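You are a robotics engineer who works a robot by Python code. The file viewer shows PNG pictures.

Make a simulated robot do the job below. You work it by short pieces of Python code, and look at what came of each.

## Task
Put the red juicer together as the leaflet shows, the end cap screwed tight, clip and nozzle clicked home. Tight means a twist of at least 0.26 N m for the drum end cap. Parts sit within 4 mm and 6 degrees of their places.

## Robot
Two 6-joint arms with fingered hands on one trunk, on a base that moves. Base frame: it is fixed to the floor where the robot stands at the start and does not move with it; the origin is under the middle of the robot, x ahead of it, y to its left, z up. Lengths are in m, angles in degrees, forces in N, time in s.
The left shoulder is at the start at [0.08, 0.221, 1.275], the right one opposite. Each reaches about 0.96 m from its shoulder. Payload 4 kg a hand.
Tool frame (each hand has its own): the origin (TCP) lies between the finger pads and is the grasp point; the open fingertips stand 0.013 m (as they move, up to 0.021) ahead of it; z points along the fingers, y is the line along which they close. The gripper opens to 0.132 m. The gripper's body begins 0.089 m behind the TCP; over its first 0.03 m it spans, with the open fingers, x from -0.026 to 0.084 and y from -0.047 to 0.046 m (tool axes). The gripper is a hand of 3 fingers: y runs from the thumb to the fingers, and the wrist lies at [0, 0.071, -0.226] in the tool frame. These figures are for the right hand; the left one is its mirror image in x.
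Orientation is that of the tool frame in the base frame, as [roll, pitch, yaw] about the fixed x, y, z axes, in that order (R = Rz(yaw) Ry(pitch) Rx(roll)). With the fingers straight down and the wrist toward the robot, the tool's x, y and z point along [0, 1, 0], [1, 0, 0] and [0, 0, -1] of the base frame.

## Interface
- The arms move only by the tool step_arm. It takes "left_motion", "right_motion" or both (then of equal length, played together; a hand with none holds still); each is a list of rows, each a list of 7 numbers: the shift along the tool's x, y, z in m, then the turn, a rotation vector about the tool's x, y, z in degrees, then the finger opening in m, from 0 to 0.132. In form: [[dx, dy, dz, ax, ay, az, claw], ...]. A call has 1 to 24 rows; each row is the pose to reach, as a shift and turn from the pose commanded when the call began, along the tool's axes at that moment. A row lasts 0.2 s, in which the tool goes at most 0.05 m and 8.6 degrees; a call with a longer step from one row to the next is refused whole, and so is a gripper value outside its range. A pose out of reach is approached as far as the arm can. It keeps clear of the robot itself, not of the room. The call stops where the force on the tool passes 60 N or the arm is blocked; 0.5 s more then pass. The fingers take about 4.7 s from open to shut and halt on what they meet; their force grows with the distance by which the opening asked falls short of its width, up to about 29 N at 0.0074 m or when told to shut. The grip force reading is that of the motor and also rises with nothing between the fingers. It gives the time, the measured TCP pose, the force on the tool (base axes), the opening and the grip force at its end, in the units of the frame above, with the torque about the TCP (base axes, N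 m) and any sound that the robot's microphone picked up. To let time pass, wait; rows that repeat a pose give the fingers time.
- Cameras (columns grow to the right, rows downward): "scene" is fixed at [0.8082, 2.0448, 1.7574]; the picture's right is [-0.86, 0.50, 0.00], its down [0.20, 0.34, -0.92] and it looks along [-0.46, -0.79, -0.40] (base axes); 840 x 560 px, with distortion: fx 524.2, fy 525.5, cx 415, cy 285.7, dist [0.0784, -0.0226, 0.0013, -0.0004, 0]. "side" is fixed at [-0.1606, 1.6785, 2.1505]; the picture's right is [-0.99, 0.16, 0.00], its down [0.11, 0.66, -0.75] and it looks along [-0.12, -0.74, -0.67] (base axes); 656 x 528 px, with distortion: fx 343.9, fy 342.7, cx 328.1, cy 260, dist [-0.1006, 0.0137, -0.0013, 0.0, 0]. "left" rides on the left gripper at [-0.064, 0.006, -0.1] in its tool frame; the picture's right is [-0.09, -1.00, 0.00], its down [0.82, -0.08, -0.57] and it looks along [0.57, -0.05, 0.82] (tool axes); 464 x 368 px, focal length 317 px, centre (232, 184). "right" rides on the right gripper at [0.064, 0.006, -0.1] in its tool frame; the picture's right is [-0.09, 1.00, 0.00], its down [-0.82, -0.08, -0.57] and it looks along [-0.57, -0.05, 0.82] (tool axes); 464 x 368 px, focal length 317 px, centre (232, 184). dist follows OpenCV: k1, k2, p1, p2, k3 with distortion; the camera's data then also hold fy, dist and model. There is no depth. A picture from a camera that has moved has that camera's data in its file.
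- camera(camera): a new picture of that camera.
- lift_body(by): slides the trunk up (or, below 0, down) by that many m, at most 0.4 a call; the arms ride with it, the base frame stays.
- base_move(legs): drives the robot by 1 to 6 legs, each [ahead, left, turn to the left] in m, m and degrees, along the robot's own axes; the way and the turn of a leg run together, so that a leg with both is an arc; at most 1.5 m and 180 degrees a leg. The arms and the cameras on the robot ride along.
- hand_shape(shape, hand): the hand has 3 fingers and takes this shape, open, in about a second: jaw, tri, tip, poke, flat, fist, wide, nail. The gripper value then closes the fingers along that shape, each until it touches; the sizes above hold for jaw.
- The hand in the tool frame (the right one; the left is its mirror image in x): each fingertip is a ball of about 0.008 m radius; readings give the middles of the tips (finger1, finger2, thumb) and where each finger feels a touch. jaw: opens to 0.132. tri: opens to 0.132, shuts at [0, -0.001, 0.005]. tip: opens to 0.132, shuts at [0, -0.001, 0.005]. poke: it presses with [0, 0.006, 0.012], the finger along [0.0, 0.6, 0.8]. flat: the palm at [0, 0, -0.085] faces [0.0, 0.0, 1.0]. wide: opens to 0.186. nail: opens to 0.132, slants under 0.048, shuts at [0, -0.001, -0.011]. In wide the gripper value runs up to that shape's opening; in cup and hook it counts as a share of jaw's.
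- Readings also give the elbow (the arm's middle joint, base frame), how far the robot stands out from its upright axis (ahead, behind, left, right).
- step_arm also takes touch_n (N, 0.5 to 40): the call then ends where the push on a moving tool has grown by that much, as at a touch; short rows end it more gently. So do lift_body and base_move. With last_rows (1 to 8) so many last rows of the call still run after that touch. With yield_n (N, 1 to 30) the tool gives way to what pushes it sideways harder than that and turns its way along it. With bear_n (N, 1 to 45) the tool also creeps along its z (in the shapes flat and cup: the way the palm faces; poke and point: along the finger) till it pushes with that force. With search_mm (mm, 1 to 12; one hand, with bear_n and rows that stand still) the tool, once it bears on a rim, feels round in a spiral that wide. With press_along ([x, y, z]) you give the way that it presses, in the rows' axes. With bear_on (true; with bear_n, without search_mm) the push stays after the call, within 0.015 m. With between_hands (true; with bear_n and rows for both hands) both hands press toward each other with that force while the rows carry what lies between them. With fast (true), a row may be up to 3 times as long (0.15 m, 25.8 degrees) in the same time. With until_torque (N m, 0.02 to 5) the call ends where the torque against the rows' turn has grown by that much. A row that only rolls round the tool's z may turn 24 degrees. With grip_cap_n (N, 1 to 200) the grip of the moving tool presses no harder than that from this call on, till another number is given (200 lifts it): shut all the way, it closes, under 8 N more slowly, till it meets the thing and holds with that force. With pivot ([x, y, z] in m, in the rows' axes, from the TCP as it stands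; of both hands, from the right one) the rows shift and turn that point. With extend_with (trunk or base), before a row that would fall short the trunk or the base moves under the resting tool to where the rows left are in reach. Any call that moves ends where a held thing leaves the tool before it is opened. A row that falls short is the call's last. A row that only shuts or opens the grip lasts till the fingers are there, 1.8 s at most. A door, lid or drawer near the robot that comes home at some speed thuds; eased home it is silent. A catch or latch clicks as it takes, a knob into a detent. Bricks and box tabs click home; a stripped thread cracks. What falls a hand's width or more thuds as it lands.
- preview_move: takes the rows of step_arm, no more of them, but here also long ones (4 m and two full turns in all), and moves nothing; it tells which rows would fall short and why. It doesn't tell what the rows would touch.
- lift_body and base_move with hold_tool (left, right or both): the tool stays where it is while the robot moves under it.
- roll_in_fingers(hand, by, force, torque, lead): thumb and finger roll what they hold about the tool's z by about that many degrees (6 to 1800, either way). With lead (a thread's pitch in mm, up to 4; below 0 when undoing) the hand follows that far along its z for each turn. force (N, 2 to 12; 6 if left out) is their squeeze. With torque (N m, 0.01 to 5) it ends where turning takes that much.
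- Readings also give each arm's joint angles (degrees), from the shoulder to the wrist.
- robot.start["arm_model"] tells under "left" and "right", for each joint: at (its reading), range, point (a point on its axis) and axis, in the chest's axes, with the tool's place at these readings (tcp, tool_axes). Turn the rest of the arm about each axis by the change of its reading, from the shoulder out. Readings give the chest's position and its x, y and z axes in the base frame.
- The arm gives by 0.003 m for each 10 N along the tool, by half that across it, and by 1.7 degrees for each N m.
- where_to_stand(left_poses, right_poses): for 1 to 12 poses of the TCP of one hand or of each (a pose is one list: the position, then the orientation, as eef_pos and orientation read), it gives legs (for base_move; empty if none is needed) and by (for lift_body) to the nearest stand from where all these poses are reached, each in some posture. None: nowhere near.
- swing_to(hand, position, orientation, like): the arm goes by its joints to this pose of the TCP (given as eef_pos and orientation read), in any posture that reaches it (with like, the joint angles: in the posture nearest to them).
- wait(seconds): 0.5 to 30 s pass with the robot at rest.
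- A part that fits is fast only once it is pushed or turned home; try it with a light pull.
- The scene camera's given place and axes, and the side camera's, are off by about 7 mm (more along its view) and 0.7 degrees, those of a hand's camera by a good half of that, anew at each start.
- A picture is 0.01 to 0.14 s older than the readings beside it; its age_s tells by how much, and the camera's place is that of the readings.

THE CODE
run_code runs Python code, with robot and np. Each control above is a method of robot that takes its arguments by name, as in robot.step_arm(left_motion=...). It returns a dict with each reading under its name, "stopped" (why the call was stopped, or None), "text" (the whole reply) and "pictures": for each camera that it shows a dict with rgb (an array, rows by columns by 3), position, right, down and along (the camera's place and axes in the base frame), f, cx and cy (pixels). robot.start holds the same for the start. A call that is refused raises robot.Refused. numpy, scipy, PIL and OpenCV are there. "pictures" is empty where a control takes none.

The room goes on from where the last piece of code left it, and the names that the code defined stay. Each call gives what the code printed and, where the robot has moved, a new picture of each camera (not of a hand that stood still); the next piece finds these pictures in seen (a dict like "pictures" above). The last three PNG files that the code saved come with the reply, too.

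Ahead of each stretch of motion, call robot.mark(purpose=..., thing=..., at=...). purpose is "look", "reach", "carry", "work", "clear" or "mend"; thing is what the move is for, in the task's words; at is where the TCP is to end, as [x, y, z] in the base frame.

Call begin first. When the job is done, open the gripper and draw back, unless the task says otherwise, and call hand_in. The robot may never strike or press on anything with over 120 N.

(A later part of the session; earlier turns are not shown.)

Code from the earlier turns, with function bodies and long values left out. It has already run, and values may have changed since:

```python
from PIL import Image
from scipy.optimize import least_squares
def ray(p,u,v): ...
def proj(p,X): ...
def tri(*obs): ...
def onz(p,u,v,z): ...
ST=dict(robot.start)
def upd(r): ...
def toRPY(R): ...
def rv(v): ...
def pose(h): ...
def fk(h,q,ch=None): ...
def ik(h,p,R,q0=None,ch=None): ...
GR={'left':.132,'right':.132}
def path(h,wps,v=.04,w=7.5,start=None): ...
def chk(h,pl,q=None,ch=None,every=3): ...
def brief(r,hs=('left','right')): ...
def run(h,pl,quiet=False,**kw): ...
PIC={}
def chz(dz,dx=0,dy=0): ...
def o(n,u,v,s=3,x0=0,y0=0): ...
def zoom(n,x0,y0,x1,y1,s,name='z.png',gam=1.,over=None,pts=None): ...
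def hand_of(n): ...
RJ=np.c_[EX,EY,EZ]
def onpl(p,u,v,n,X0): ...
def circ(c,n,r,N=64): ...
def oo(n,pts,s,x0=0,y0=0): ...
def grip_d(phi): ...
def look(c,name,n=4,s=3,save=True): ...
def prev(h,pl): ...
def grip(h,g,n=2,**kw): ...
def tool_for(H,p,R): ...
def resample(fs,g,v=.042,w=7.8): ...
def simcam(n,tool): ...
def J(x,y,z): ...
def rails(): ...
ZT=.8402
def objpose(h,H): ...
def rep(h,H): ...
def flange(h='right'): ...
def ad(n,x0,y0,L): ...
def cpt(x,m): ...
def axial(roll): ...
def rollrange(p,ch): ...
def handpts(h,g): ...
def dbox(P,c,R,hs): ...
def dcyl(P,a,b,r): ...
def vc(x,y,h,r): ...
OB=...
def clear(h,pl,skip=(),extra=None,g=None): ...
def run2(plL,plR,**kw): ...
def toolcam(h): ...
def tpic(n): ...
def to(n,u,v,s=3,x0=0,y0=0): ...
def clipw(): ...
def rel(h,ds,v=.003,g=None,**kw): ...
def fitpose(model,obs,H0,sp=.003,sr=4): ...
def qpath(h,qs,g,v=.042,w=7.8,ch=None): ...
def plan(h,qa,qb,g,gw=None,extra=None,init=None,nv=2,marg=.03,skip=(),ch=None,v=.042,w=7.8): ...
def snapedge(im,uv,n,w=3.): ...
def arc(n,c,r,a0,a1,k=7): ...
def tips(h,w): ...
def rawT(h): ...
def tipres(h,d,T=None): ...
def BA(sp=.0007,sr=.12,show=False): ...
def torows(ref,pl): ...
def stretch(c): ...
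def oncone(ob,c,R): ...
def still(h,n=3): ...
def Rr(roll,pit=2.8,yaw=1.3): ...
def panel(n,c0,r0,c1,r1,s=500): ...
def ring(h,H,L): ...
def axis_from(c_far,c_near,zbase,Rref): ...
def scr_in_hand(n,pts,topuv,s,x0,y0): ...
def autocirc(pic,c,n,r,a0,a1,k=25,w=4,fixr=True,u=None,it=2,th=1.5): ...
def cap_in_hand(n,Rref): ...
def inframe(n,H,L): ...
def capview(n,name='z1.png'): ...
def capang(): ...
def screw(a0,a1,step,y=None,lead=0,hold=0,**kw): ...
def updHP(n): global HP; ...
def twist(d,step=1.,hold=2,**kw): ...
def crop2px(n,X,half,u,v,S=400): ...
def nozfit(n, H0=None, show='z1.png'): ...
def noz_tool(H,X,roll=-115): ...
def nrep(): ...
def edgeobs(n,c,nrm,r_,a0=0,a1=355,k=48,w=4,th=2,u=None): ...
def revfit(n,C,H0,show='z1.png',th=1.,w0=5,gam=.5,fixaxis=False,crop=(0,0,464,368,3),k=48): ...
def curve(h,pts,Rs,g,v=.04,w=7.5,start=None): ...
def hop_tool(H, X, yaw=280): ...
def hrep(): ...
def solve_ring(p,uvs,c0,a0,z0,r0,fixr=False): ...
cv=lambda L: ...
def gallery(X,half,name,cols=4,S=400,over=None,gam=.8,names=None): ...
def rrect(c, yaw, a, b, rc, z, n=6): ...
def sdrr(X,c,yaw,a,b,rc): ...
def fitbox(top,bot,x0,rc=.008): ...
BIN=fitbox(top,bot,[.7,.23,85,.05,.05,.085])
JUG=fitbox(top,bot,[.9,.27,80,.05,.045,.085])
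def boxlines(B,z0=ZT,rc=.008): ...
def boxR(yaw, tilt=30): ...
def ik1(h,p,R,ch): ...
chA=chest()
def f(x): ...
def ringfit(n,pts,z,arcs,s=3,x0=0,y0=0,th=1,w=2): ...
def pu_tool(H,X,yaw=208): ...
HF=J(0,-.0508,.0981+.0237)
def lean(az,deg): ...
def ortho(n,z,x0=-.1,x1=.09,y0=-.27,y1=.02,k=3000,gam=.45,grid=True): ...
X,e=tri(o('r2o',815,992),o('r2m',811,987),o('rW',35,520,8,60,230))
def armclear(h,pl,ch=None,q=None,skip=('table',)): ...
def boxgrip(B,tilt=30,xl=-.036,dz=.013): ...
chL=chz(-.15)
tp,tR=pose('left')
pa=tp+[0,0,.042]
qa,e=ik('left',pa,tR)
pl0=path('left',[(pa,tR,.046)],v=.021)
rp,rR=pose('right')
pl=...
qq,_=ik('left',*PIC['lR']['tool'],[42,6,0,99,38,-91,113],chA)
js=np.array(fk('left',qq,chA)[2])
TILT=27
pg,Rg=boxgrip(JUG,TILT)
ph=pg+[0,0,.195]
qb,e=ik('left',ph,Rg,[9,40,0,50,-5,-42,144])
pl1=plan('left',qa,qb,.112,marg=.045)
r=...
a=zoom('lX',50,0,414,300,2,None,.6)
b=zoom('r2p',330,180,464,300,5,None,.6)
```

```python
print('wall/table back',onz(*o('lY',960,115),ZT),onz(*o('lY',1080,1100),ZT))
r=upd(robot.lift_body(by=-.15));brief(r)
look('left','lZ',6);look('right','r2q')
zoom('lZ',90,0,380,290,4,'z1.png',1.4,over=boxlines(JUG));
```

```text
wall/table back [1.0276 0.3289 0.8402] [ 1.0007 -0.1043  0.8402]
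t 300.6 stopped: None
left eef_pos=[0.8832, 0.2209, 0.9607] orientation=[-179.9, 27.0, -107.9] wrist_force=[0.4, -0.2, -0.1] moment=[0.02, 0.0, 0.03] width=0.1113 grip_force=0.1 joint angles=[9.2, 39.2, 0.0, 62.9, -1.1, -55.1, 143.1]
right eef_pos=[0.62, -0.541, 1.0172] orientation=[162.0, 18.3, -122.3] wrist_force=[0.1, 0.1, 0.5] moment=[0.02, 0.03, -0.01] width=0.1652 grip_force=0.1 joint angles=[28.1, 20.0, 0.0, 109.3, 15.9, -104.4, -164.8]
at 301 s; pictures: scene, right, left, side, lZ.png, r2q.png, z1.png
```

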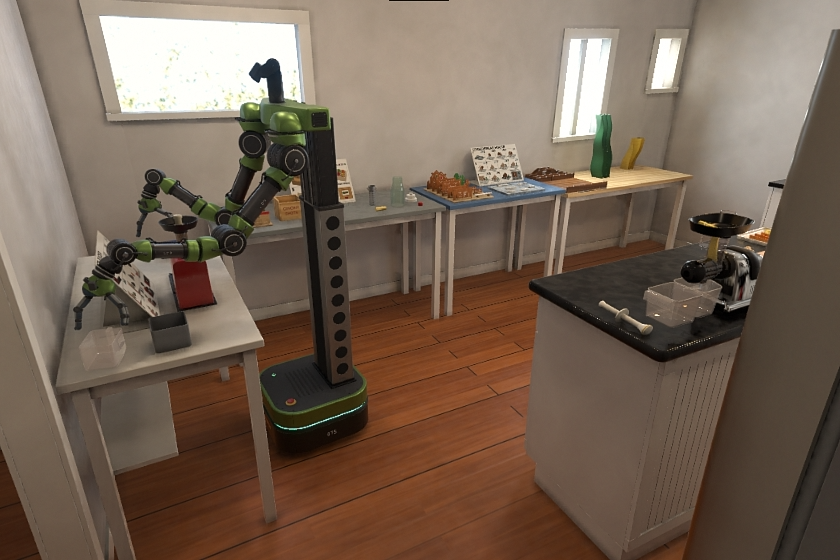

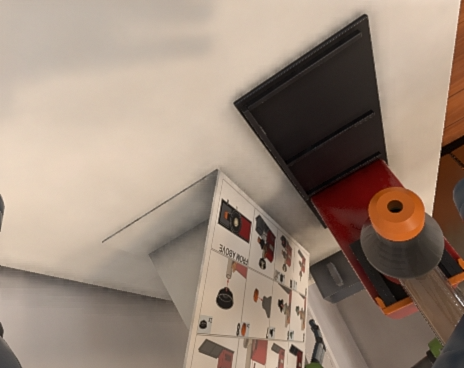

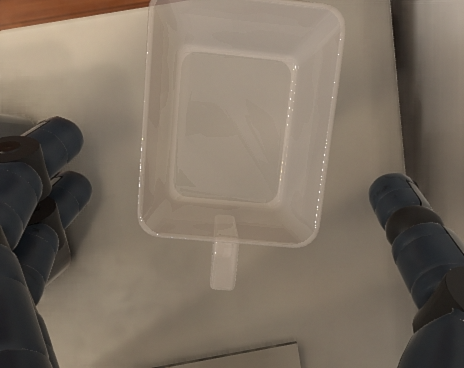

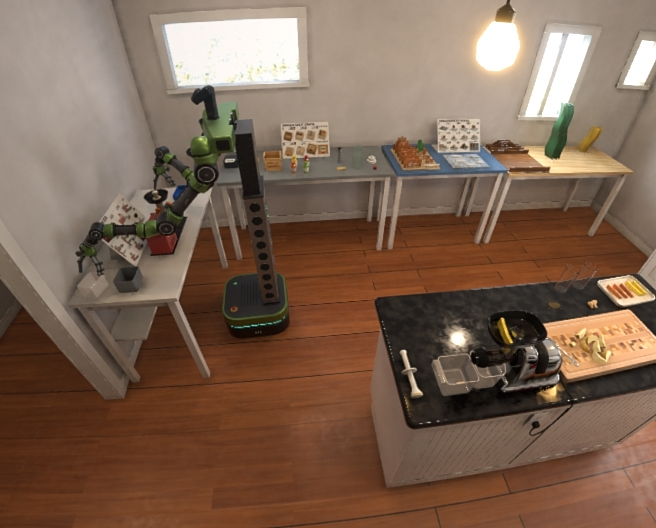

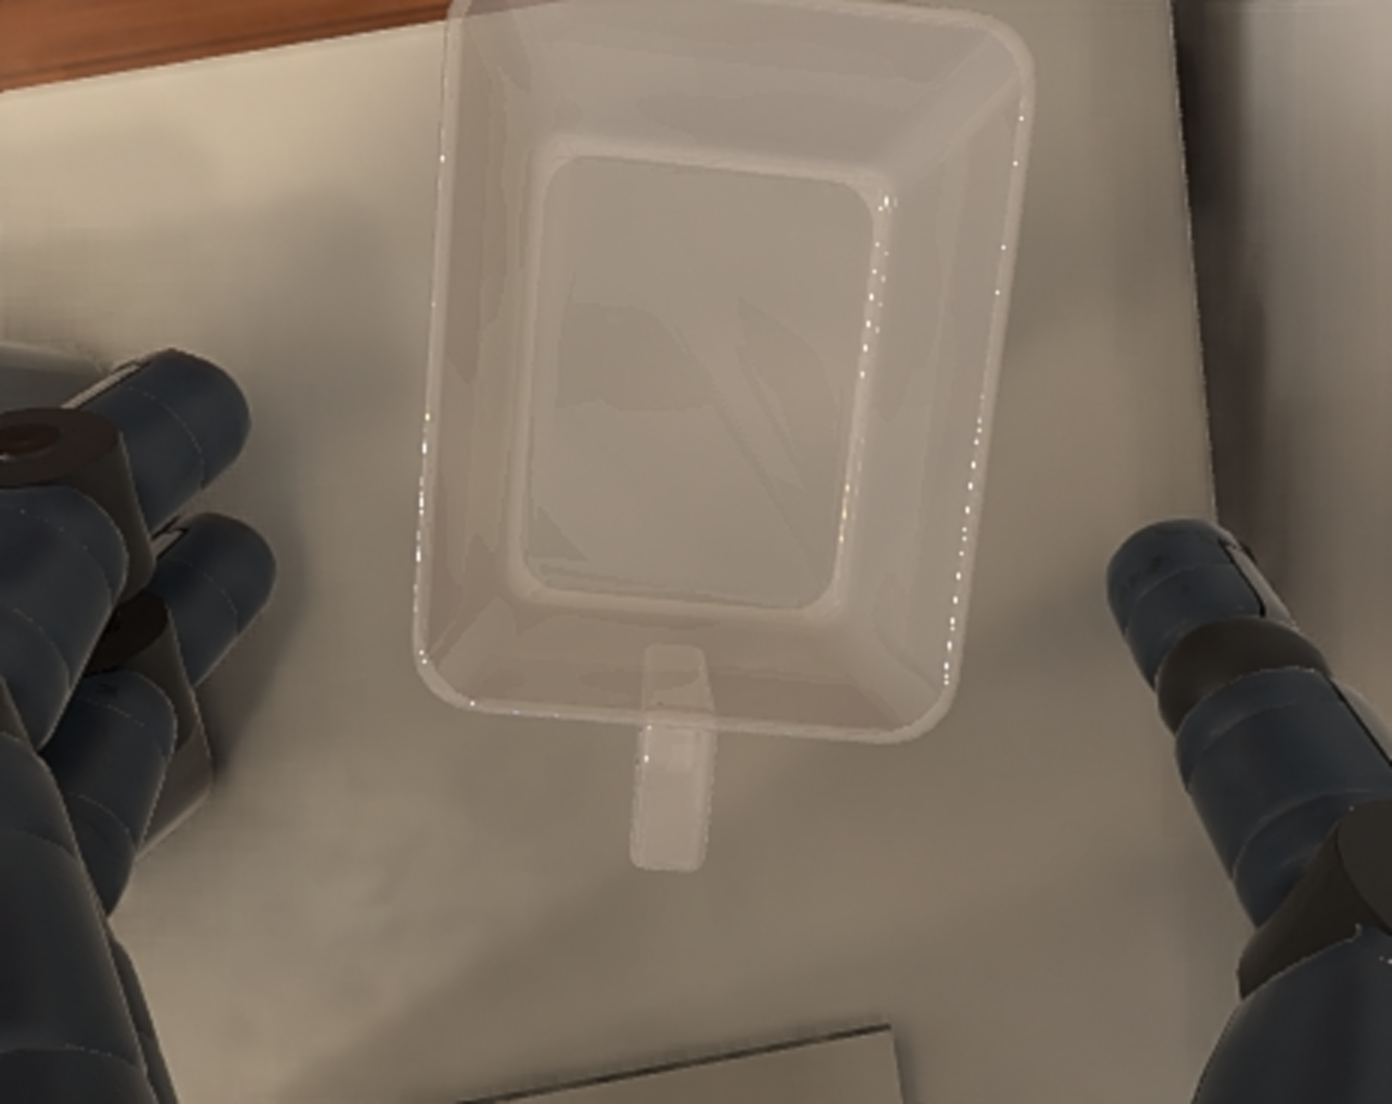

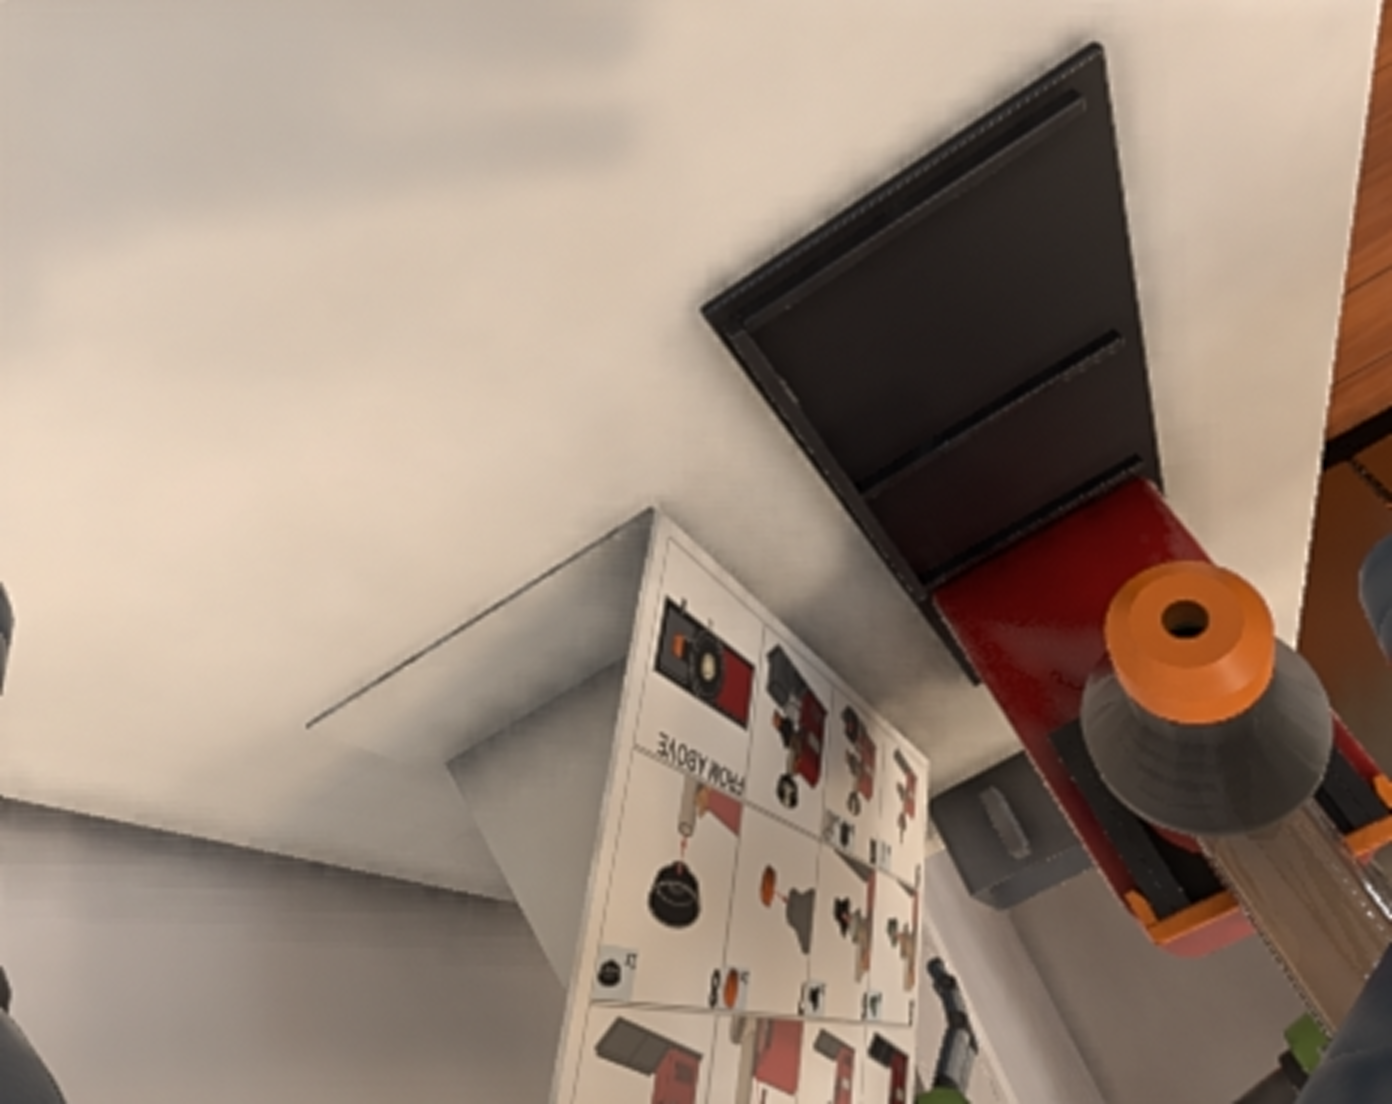

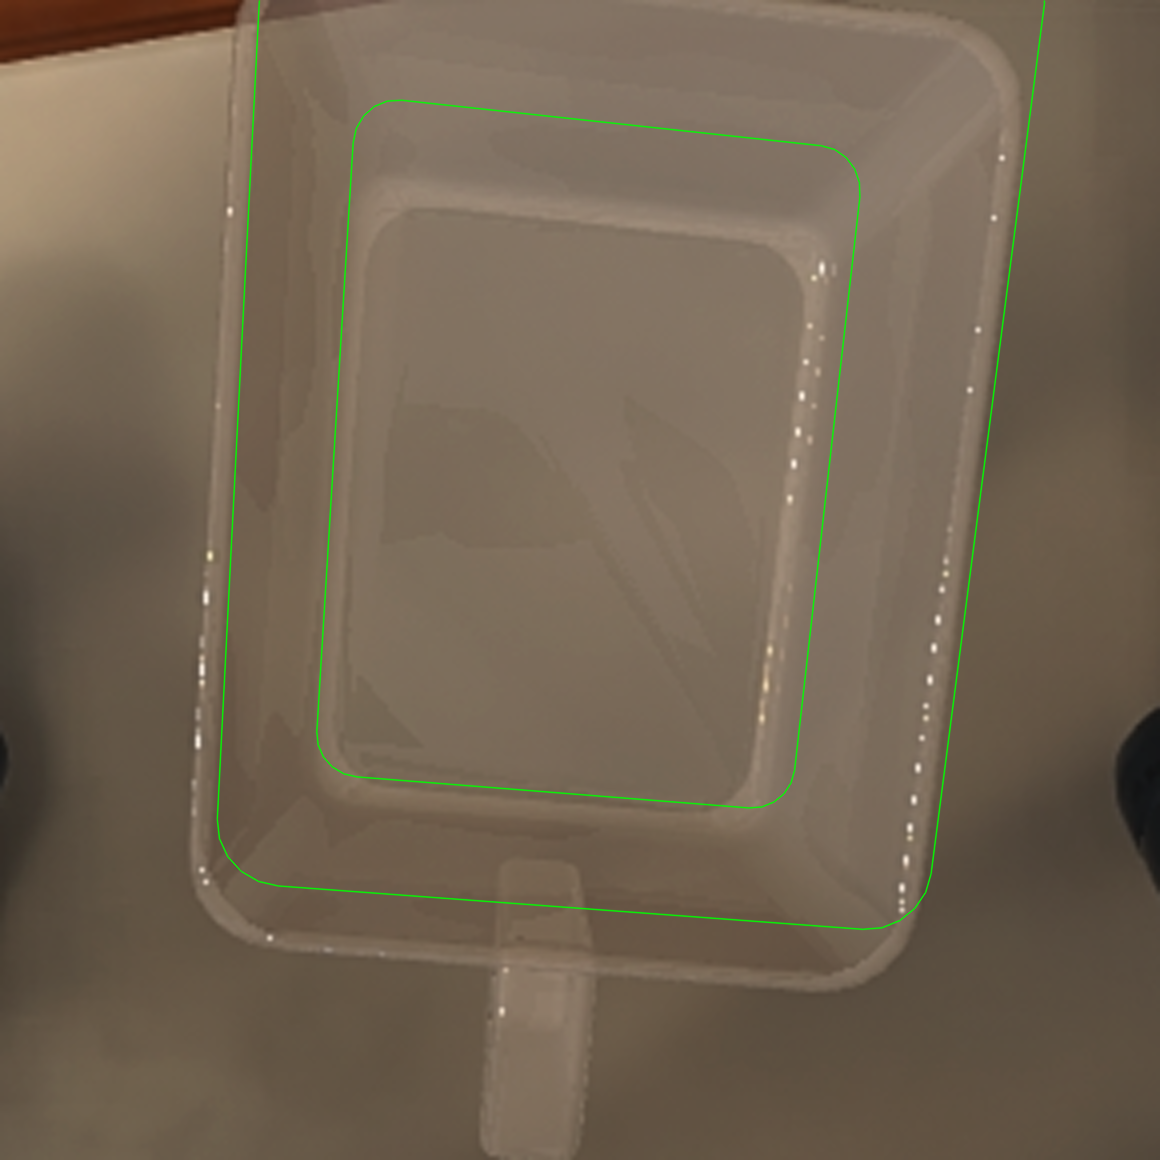

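```python
def boxedge(pic,L,w=3,th=1.5,step=.004):
    ob=[]
    for a,b in zip(L[:-1],L[1:]):
        n=max(1,int(np.linalg.norm(b-a)/step))
        for t in (np.arange(n)+.5)/n:
            X=a+(b-a)*t;p0,p1=proj(pic,[X,X+(b-a)*.01]);tg=p1-p0
            if not(w+2<p0[0]<461-w and w+2<p0[1]<365-w): continue
            uv,g=snapedge(pic['rgb'],p0,np.array([tg[1],-tg[0]]),w)
            if g>th: ob.append((pic,*uv))
    return ob
tZ=oo('lZ',[(232,80),(215,400),(191,830),(350,957),(750,987),(918,880),(970,500),(1018,130),(900,10),(800,0)],4,90,0)
tY=oo('lY',[(550,240),(529,520),(590,575),(760,587),(813,540),(843,260),(790,212),(610,196)],3)
def fit2(tZ,tY,x0,rc=.010):
    def f(x):
        return [sdrr(onz(*ob,ZT+x[5]),np.array([x[0],x[1],0]),x[2],x[3],x[4],rc)*1000 for ob in tZ]+[sdrr(onz(*ob,ZT+x[5]),np.array([x[0]+x[6],x[1]+x[7],0]),x[2],x[3],x[4],rc)*1000 for ob in tY]
    s=least_squares(f,np.r_[x0[:6],0,0],x_scale=[.001,.001,1,.001,.001,.001,.001,.001],loss='soft_l1',f_scale=.2);print(s.x,np.median(np.abs(s.fun)));return s.x
x=fit2(tZ,tY,JUG)
x=fit2(boxedge(PIC['lZ'],boxlines(x,rc=.01)[1],1),boxedge(PIC['lY'],boxlines(x,rc=.01)[1]+[x[6],x[7],0],1),x)
JUG=x[:6].copy();Rj=rv([0,0,JUG[2]]);cj=np.array([JUG[0],JUG[1],ZT])
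loc=lambda X:Rj.T@(X-cj)
# tab: its foot on the wall, bottom and top
for uv in[(645,647),(703,648),(637,735),(716,738)]: print('on wall',loc(onpl(*o('lZ',*uv),Rj[:,0],cj-Rj[:,0]*(JUG[3]-.002))))
for z in(.065,.07,.075):print(z,[loc(onz(*o('lZ',*uv),ZT+z)) for uv in[(630,868),(705,872)]])
zoom('lZ',90,0,380,295,4,'z1.png',1.4,over=boxlines(JUG,rc=.01))
zoom('lY',0,105,150,290,6,'z2.png',.7,over=boxlines(BIN,rc=.01));
```

```text
[ 0.8931  0.2455 71.6055  0.0597  0.0463  0.081   0.0009  0.0001] 0.10031966049047804
[ 0.8932  0.2455 71.3642  0.0591  0.046   0.0822  0.0006  0.0001] 0.1436443565602276
on wall [-0.0571  0.007   0.0357]
on wall [-0.0571 -0.0059  0.0321]
on wall [-0.0571  0.0076  0.094 ]
on wall [-0.0571 -0.005   0.0925]
0.065 [array([-0.0936,  0.0063,  0.065 ]), array([-0.0933, -0.0082,  0.065 ])]
0.07 [array([-0.0911,  0.0064,  0.07  ]), array([-0.0909, -0.0077,  0.07  ])]
0.075 [array([-0.0886,  0.0065,  0.075 ]), array([-0.0884, -0.0072,  0.075 ])]
at 301 s; pictures: z1.png, z2.png
```

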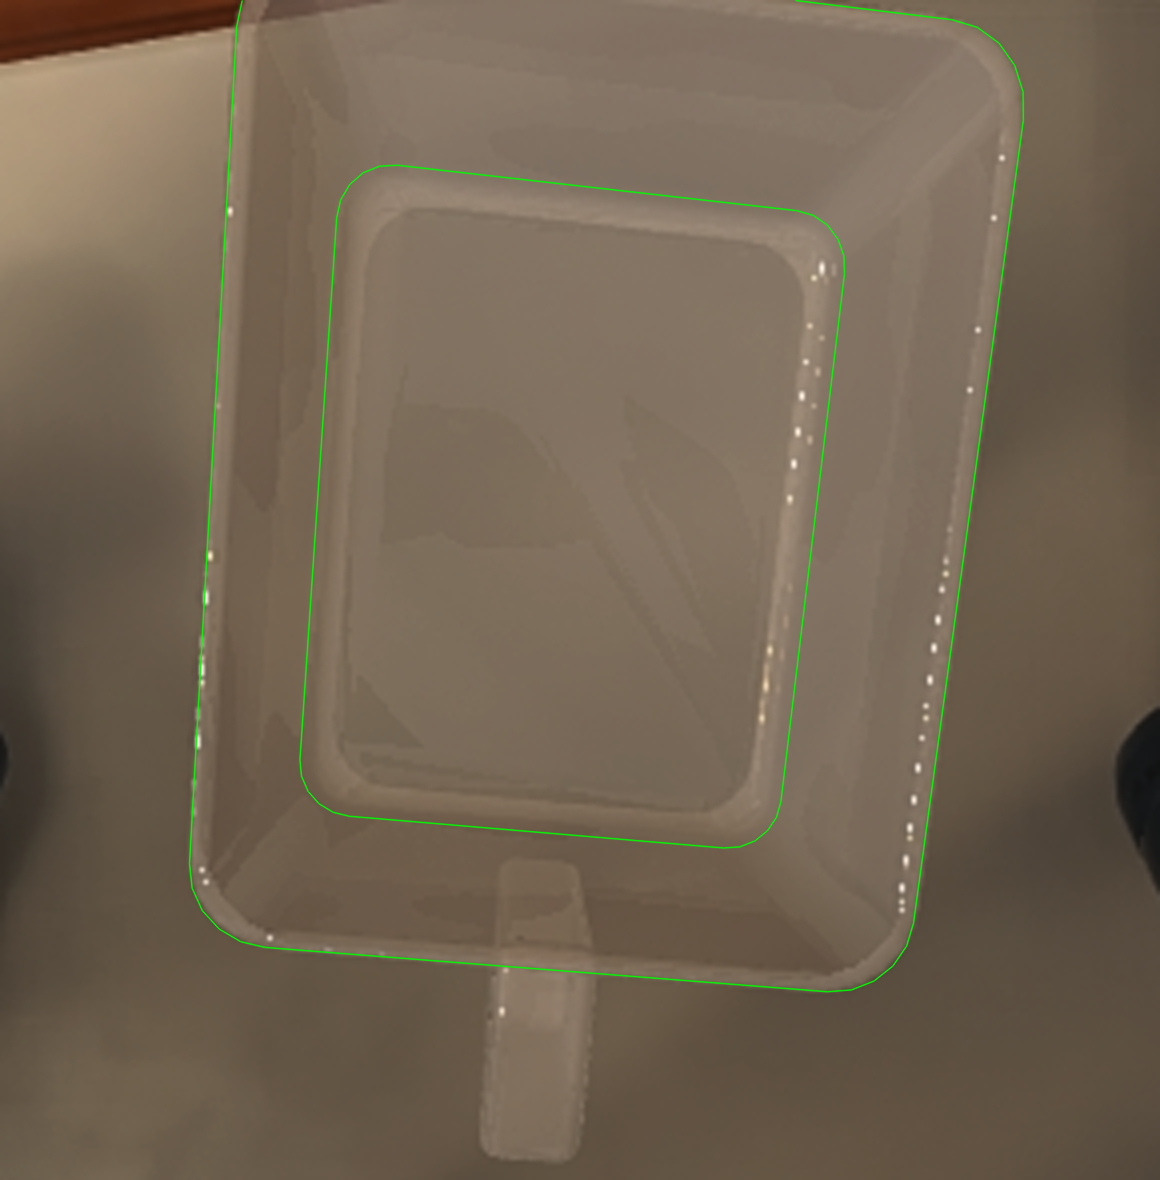

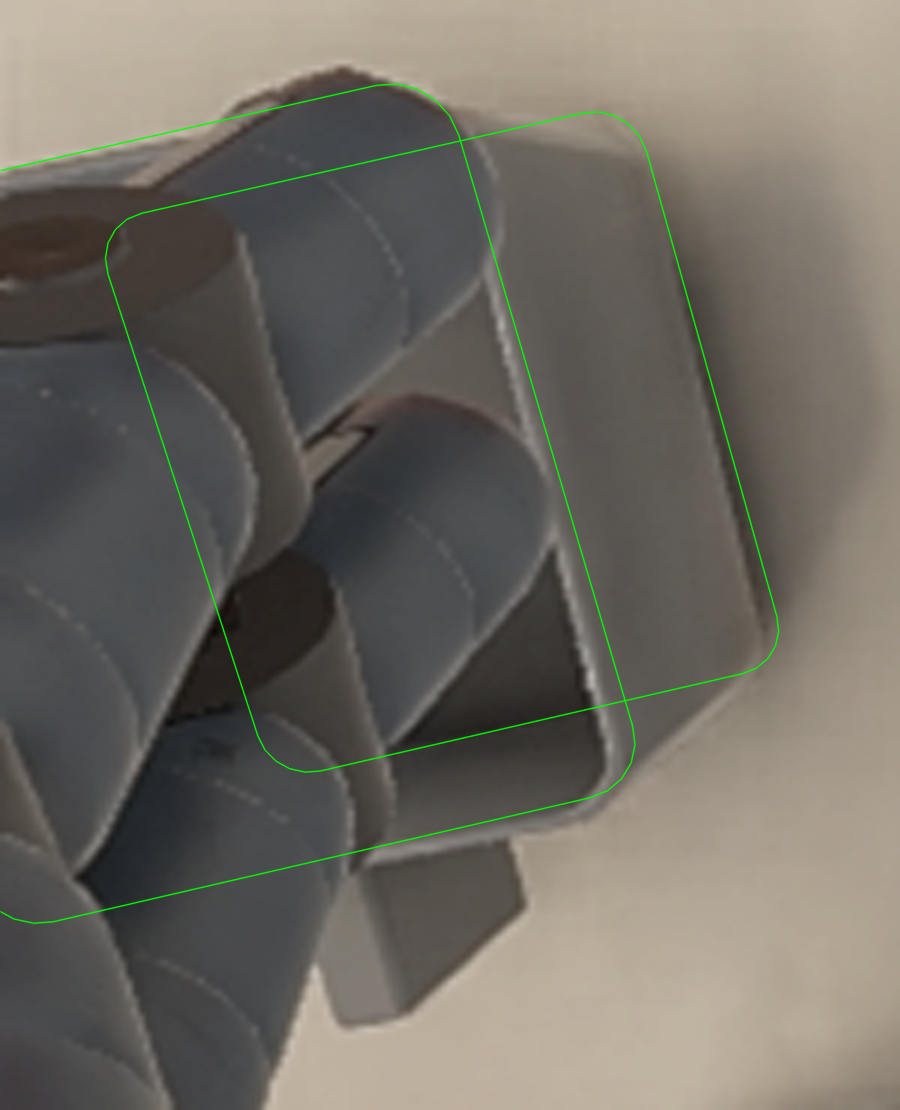

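```python
JUG[3]=.0595;JUG[5]=.082
pg,Rg=boxgrip(JUG,TILT,-.035,.014);pl=path('left',[(pg+[0,0,.026],Rg,.108),(pg,Rg,.108)],v=.014);armclear('left',pl);clear('left',pl)
r=run('left',pl);look('left','l2a',6,save=False)
def boxfit(n,B,H0,w=3,show='z1.png',dof=6,gam=1.2,inner=None):
    p=tpic(n);c0,R0=H0
    for it in range(3):
        ob=boxedge(p,rrect(c0,R0,B[3],B[4],.01,B[5]),w if it==0 else 1,1.)
        def f(x):
            x=np.r_[x,[0]*(6-dof)];R=R0@rv([x[4],x[5],x[2]]);c=c0+R0@[x[0],x[1],x[3]+B[5]]
            return np.r_[[sdrr(R.T@(onpl(*b,R[:,2],c)-c),np.zeros(3),0,B[3],B[4],.01)*1000 for b in ob]]
        s=least_squares(f,np.zeros(dof),x_scale=[.001,.001,1,.001,1,1][:dof],loss='cauchy',f_scale=.2);x=np.r_[s.x,[0]*(6-dof)]
        R=R0@rv([x[4],x[5],x[2]]);c0=c0+R0@[x[0],x[1],x[3]+B[5]]-R@[0,0,B[5]];R0=R
    tp,tR=PIC[n]['tool'];print('box',tp+tR@c0,toRPY(tR@R0),'res',np.median(np.abs(s.fun)),len(ob),'TCP in box',-R0.T@c0)
    if show: zoom(p,0,0,464,368,3,show,gam,over=[rrect(c0,R0,B[3],B[4],.01,z) for z in(0,B[5])])
    return c0,R0
tp,tR=pose('left');HJ=boxfit('l2a',JUG,(tR.T@(cj-tp),tR.T@Rj),w=5,dof=3)
```

```text
arm clearance {'body': (0.062, 3), 'leaf': (0.013, 3)}
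left 4 rows; clearance {'table': (0.053, 3), 'leaf': (0.039, 3), 'bin': (0.034, 3), 'jug': (0.007, 3), 'wall': (0.059, 0)}
t 301.9 stopped: None
left eef_pos=[0.8816, 0.212, 0.9118] orientation=[179.9, 27.0, -108.6] wrist_force=[0.0, 0.9, 0.1] moment=[-0.02, 0.02, -0.02] width=0.1085 grip_force=0.0 joint angles=[8.4, 38.1, 0.0, 56.9, -1.6, -48.0, 143.7]
   left joints allow a turn about the tool's z of : [70.0, -10.0]
box [0.894  0.2447 0.8402] [ 0.      0.     71.5111] res 0.17402060658892016 65 TCP in box [-0.0349  0.0014  0.0716]
at 302 s; pictures: scene, left, side, z1.png
```

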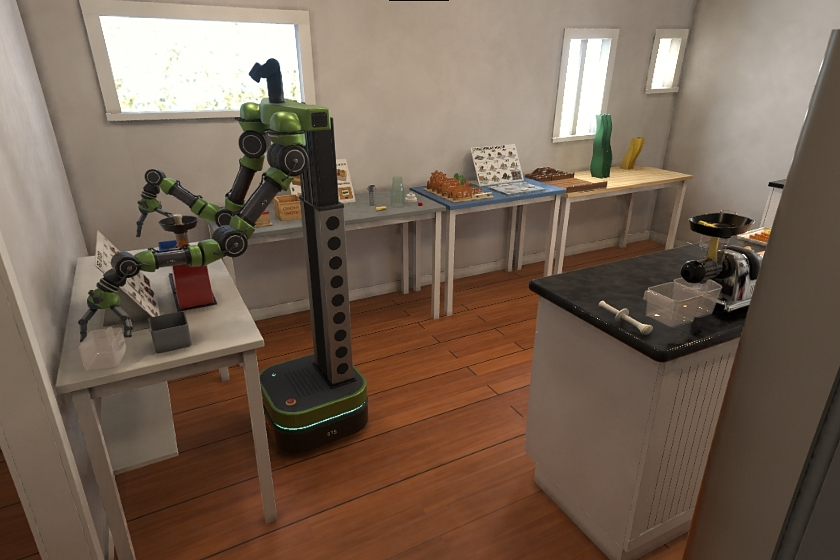

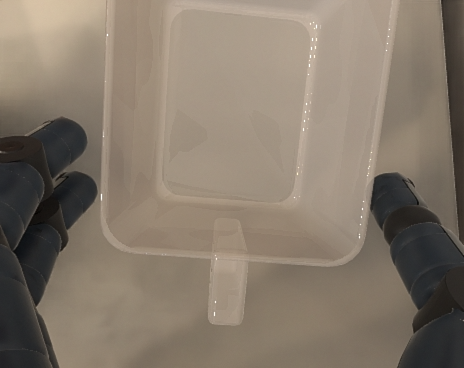

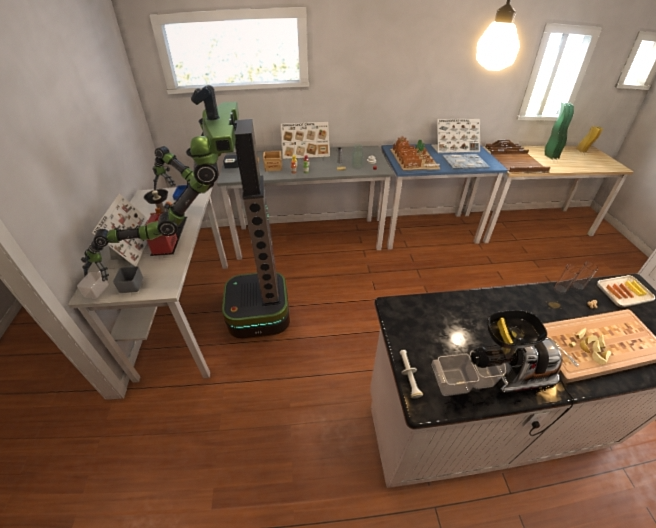

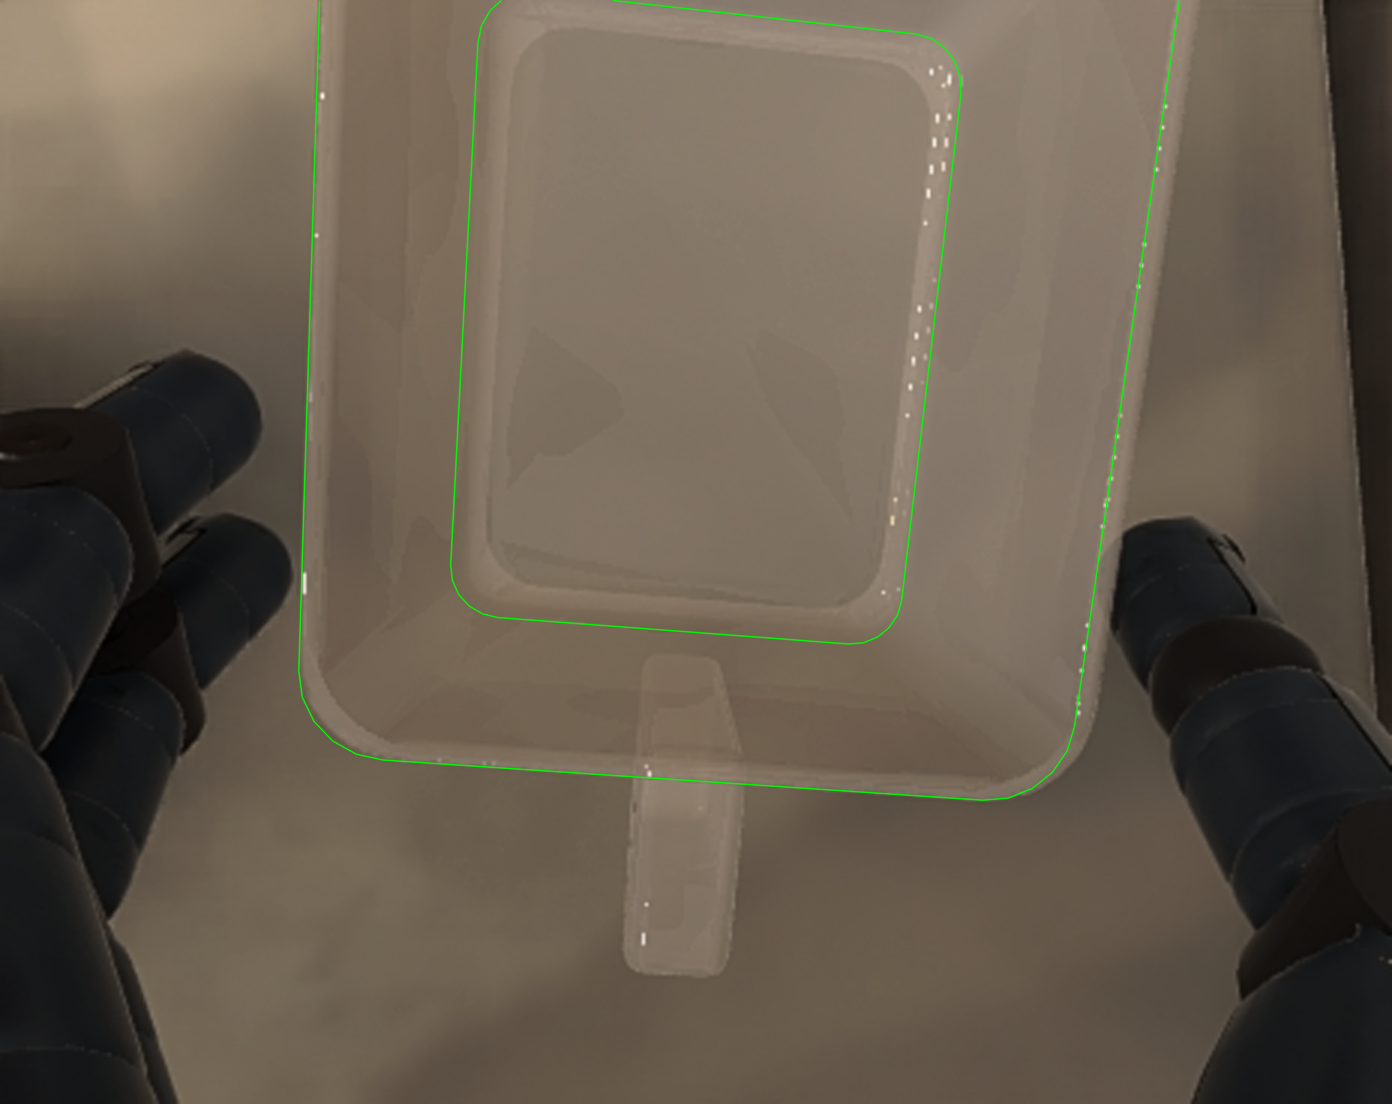

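```python
JUG[5]=.0845
HJ=boxfit('l2a',JUG,(HJ[0]+[0,-.001,0],HJ[1]),w=2,dof=4,show=None)
dy=-(-HJ[1].T@HJ[0])[1]+.0004;print(dy)
r=upd(robot.step_arm(left_motion=[[0,dy,0,0,0,0,0.]]*3,grip_cap_n=20));GR['left']=0.;brief(r,('left',))
look('left','l2b',6,save=False);HJ=boxfit('l2b',JUG,(HJ[0]-[0,dy,0],HJ[1]),w=3)
def box_tool(H,x,y,z,yaw=0): return tool_for(H,np.r_[J(x,y,0)[:2],z],RJ@rv([0,0,yaw]))
def boxpts(H,B):
    P=[rrect(H[0],H[1],B[3]-.004,B[4]-.004,.006,z,2)[:-1] for z in(.004,B[5]/2,B[5]-.004)];P=np.vstack(P);P=np.vstack([P,(P+np.roll(P,1,0))/2,H[0]+np.array([[-.085,0,.03],[-.085,0,.072]])@H[1].T]);return np.c_[P,np.full(len(P),.005)]
OB.pop('jug',None);BIN[:2]=[.700,.231]
OB['plate']=lambda P:dbox(P,np.r_[J(0,-.048,0)[:2],ZT+.007],RJ,np.array([.07,.203,.007]))
def viabox(H,c,yaw): return tool_for(H,c,rv([0,0,yaw]))
W=[viabox(HJ,[.892,.248,.885],71.5),viabox(HJ,[.85,.25,.955],68),viabox(HJ,[.66,.21,.965],48),viabox(HJ,[.47,.10,.93],22),viabox(HJ,[.405,-.07,.885],4),box_tool(HJ,-.150,-.067,.860)]
pl=curve('left',[w[0] for w in W],[w[1] for w in W],0.,v=.038);clear('left',pl,extra=boxpts(HJ,JUG),g=.092);armclear('left',pl);chk('left',pl);prev('left',pl[::2]+[pl[-1]])
a=zoom('r2a',140,20,220,110,8,None,.5,over=[np.array([J(0,-.07,z) for z in(-.03,-.05)]),rrect(np.r_[J(0,-.067,0)[:2],.85],RJ,.06,.046,.01,.0845)]);Image.fromarray(a).save('z2.png')
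gallery(J(0,-.07,-.04),.06,'z3.png',cols=4,S=400,over=[rrect(np.r_[J(0,-.067,0)[:2],.85],RJ,.06,.046,.01,.0845),np.array([J(0,-.075,-.03),J(0,-.075,-.05),J(0,-.065,-.05)])],gam=.6,names=['rm','rq','rh','ra','lF','lI','lO','rL'])
```

```text
box [0.8953 0.2453 0.8401] [ 0.      0.     71.4694] res 0.10650429397472509 64 TCP in box [-0.0359  0.0024  0.0717]
-0.0019704476162249957
t 303.1 stopped: None
left eef_pos=[0.8836, 0.2115, 0.9118] orientation=[179.9, 27.0, -108.6] wrist_force=[0.9, 0.6, 0.5] moment=[0.0, -0.01, 0.01] width=0.0872 grip_force=20.4 joint angles=[8.3, 38.4, 0.0, 56.3, -1.7, -47.7, 143.9]
   left_mean force : [-0.23, -0.39, 0.21]
   left_touch : [[-0.0118, 0.0458, 0.0048], [0.0111, 0.0464, 0.0041], [0.0, -0.0457, 0.0035]]
   right_mean force : [0.02, -0.1, 0.12]
   left joints allow a turn about the tool's z of : [70.0, -10.0]
box [0.8956 0.2453 0.8405] [ 0.1853  0.5034 71.5152] res 0.07674805015505347 64 TCP in box [-0.0365  0.0009  0.071 ]
left 24 rows; clearance {'table': (0.019, 23), 'body': (0.026, 16), 'leaf': (0.045, 0), 'bin': (0.033, 11), 'plate': (0.021, 23)}
arm clearance {'body': (0.066, 0), 'leaf': (0.02, 0)}
0 [0.881 0.213 0.95 ] [  9.  39.   0.  62.  -1. -53. 143.] err0.0 dq5 elb [0.44 0.09 1.13] wr [0.78 0.14 1.15]
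3 [0.817 0.216 1.028] [ 11.  31.   0.  89.   5. -73. 135.] err0.0 dq11 elb [0.4  0.09 1.09] wr [0.71 0.15 1.23]
6 [0.708 0.2   1.035] [ 15.  16.   0. 114.  15. -85. 125.] err0.0 dq8 elb [0.31 0.08 1.04] wr [0.59 0.16 1.23]
9 [0.6   0.174 1.035] [ 20.   1.   0. 134.  26. -93. 116.] err0.0 dq6 elb [0.22 0.06 1.02] wr [0.48 0.15 1.23]
12 [0.498 0.133 1.019] [ 25. -17.   0. 147.  37. -97. 102.] err1.4 dq6 elb [0.12 0.02 1.02] wr [0.37 0.14 1.22]
13 [0.467 0.114 1.011] [ 29. -21.   0. 147.  44. -99.  96.] err16.8 dq7 elb [0.09 0.   1.03] wr [0.35 0.15 1.2 ]
14 [0.439 0.09  1.002] [  33.  -26.    0.  147.   50. -101.   87.] err27.4 dq8 elb [ 0.07 -0.02  1.04] wr [0.33 0.15 1.18]
15 [0.416 0.062 0.993] [ 33. -33.   0. 147.  52. -99.  79.] err34.1 dq8 elb [ 0.03 -0.05  1.06] wr [0.31 0.13 1.16]
16 [0.398 0.031 0.983] [ 29. -41.   0. 147.  52. -93.  73.] err37.1 dq8 elb [-0.01 -0.06  1.09] wr [0.29 0.11 1.15]
17 [ 0.384 -0.     0.974] [ 16. -48.   0. 147.  50. -79.  72.] err36.2 dq14 elb [-0.06 -0.02  1.11] wr [0.27 0.07 1.13]
18 [ 0.373 -0.035  0.965] [-13. -51.   0. 147.  37. -58.  91.] err30.4 dq29 elb [-0.08  0.11  1.13] wr [0.26 0.03 1.13]
19 [ 0.369 -0.071  0.956] [-36. -47.   0. 147.  19. -55. 115.] err19.2 dq24 elb [-0.02  0.19  1.11] wr [ 0.26 -0.01  1.13]
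20 [ 0.369 -0.107  0.949] [-47. -41.   0. 147.  10. -59. 128.] err4.0 dq13 elb [0.03 0.21 1.09] wr [ 0.26 -0.04  1.14]
21 [ 0.37  -0.144  0.942] [-54. -36.   0. 144.   5. -62. 134.] err0.0 dq7 elb [0.07 0.2  1.07] wr [ 0.27 -0.07  1.14]
23 [ 0.379 -0.217  0.931] [-62. -24.   0. 136.   2. -65. 138.] err0.0 dq6 elb [0.12 0.15 1.04] wr [ 0.28 -0.14  1.13]
left hand would fall short: row 7, 8, 9, 10, 11, 12, 13 (row 7: joint 3 at its end (1 is at the shoulder); short by 0.01 m and 1.0 degrees; another posture of the arm reaches the last pose; with extend_with the robot looks for a place from which the rows are in reach)
left fingertips at the last pose, as now bent (base frame): [[0.393, -0.165, 0.931], [0.372, -0.163, 0.92], [0.376, -0.269, 0.927]]
at 303 s; pictures: scene, left, side, z1.png, z2.png, z3.png
```

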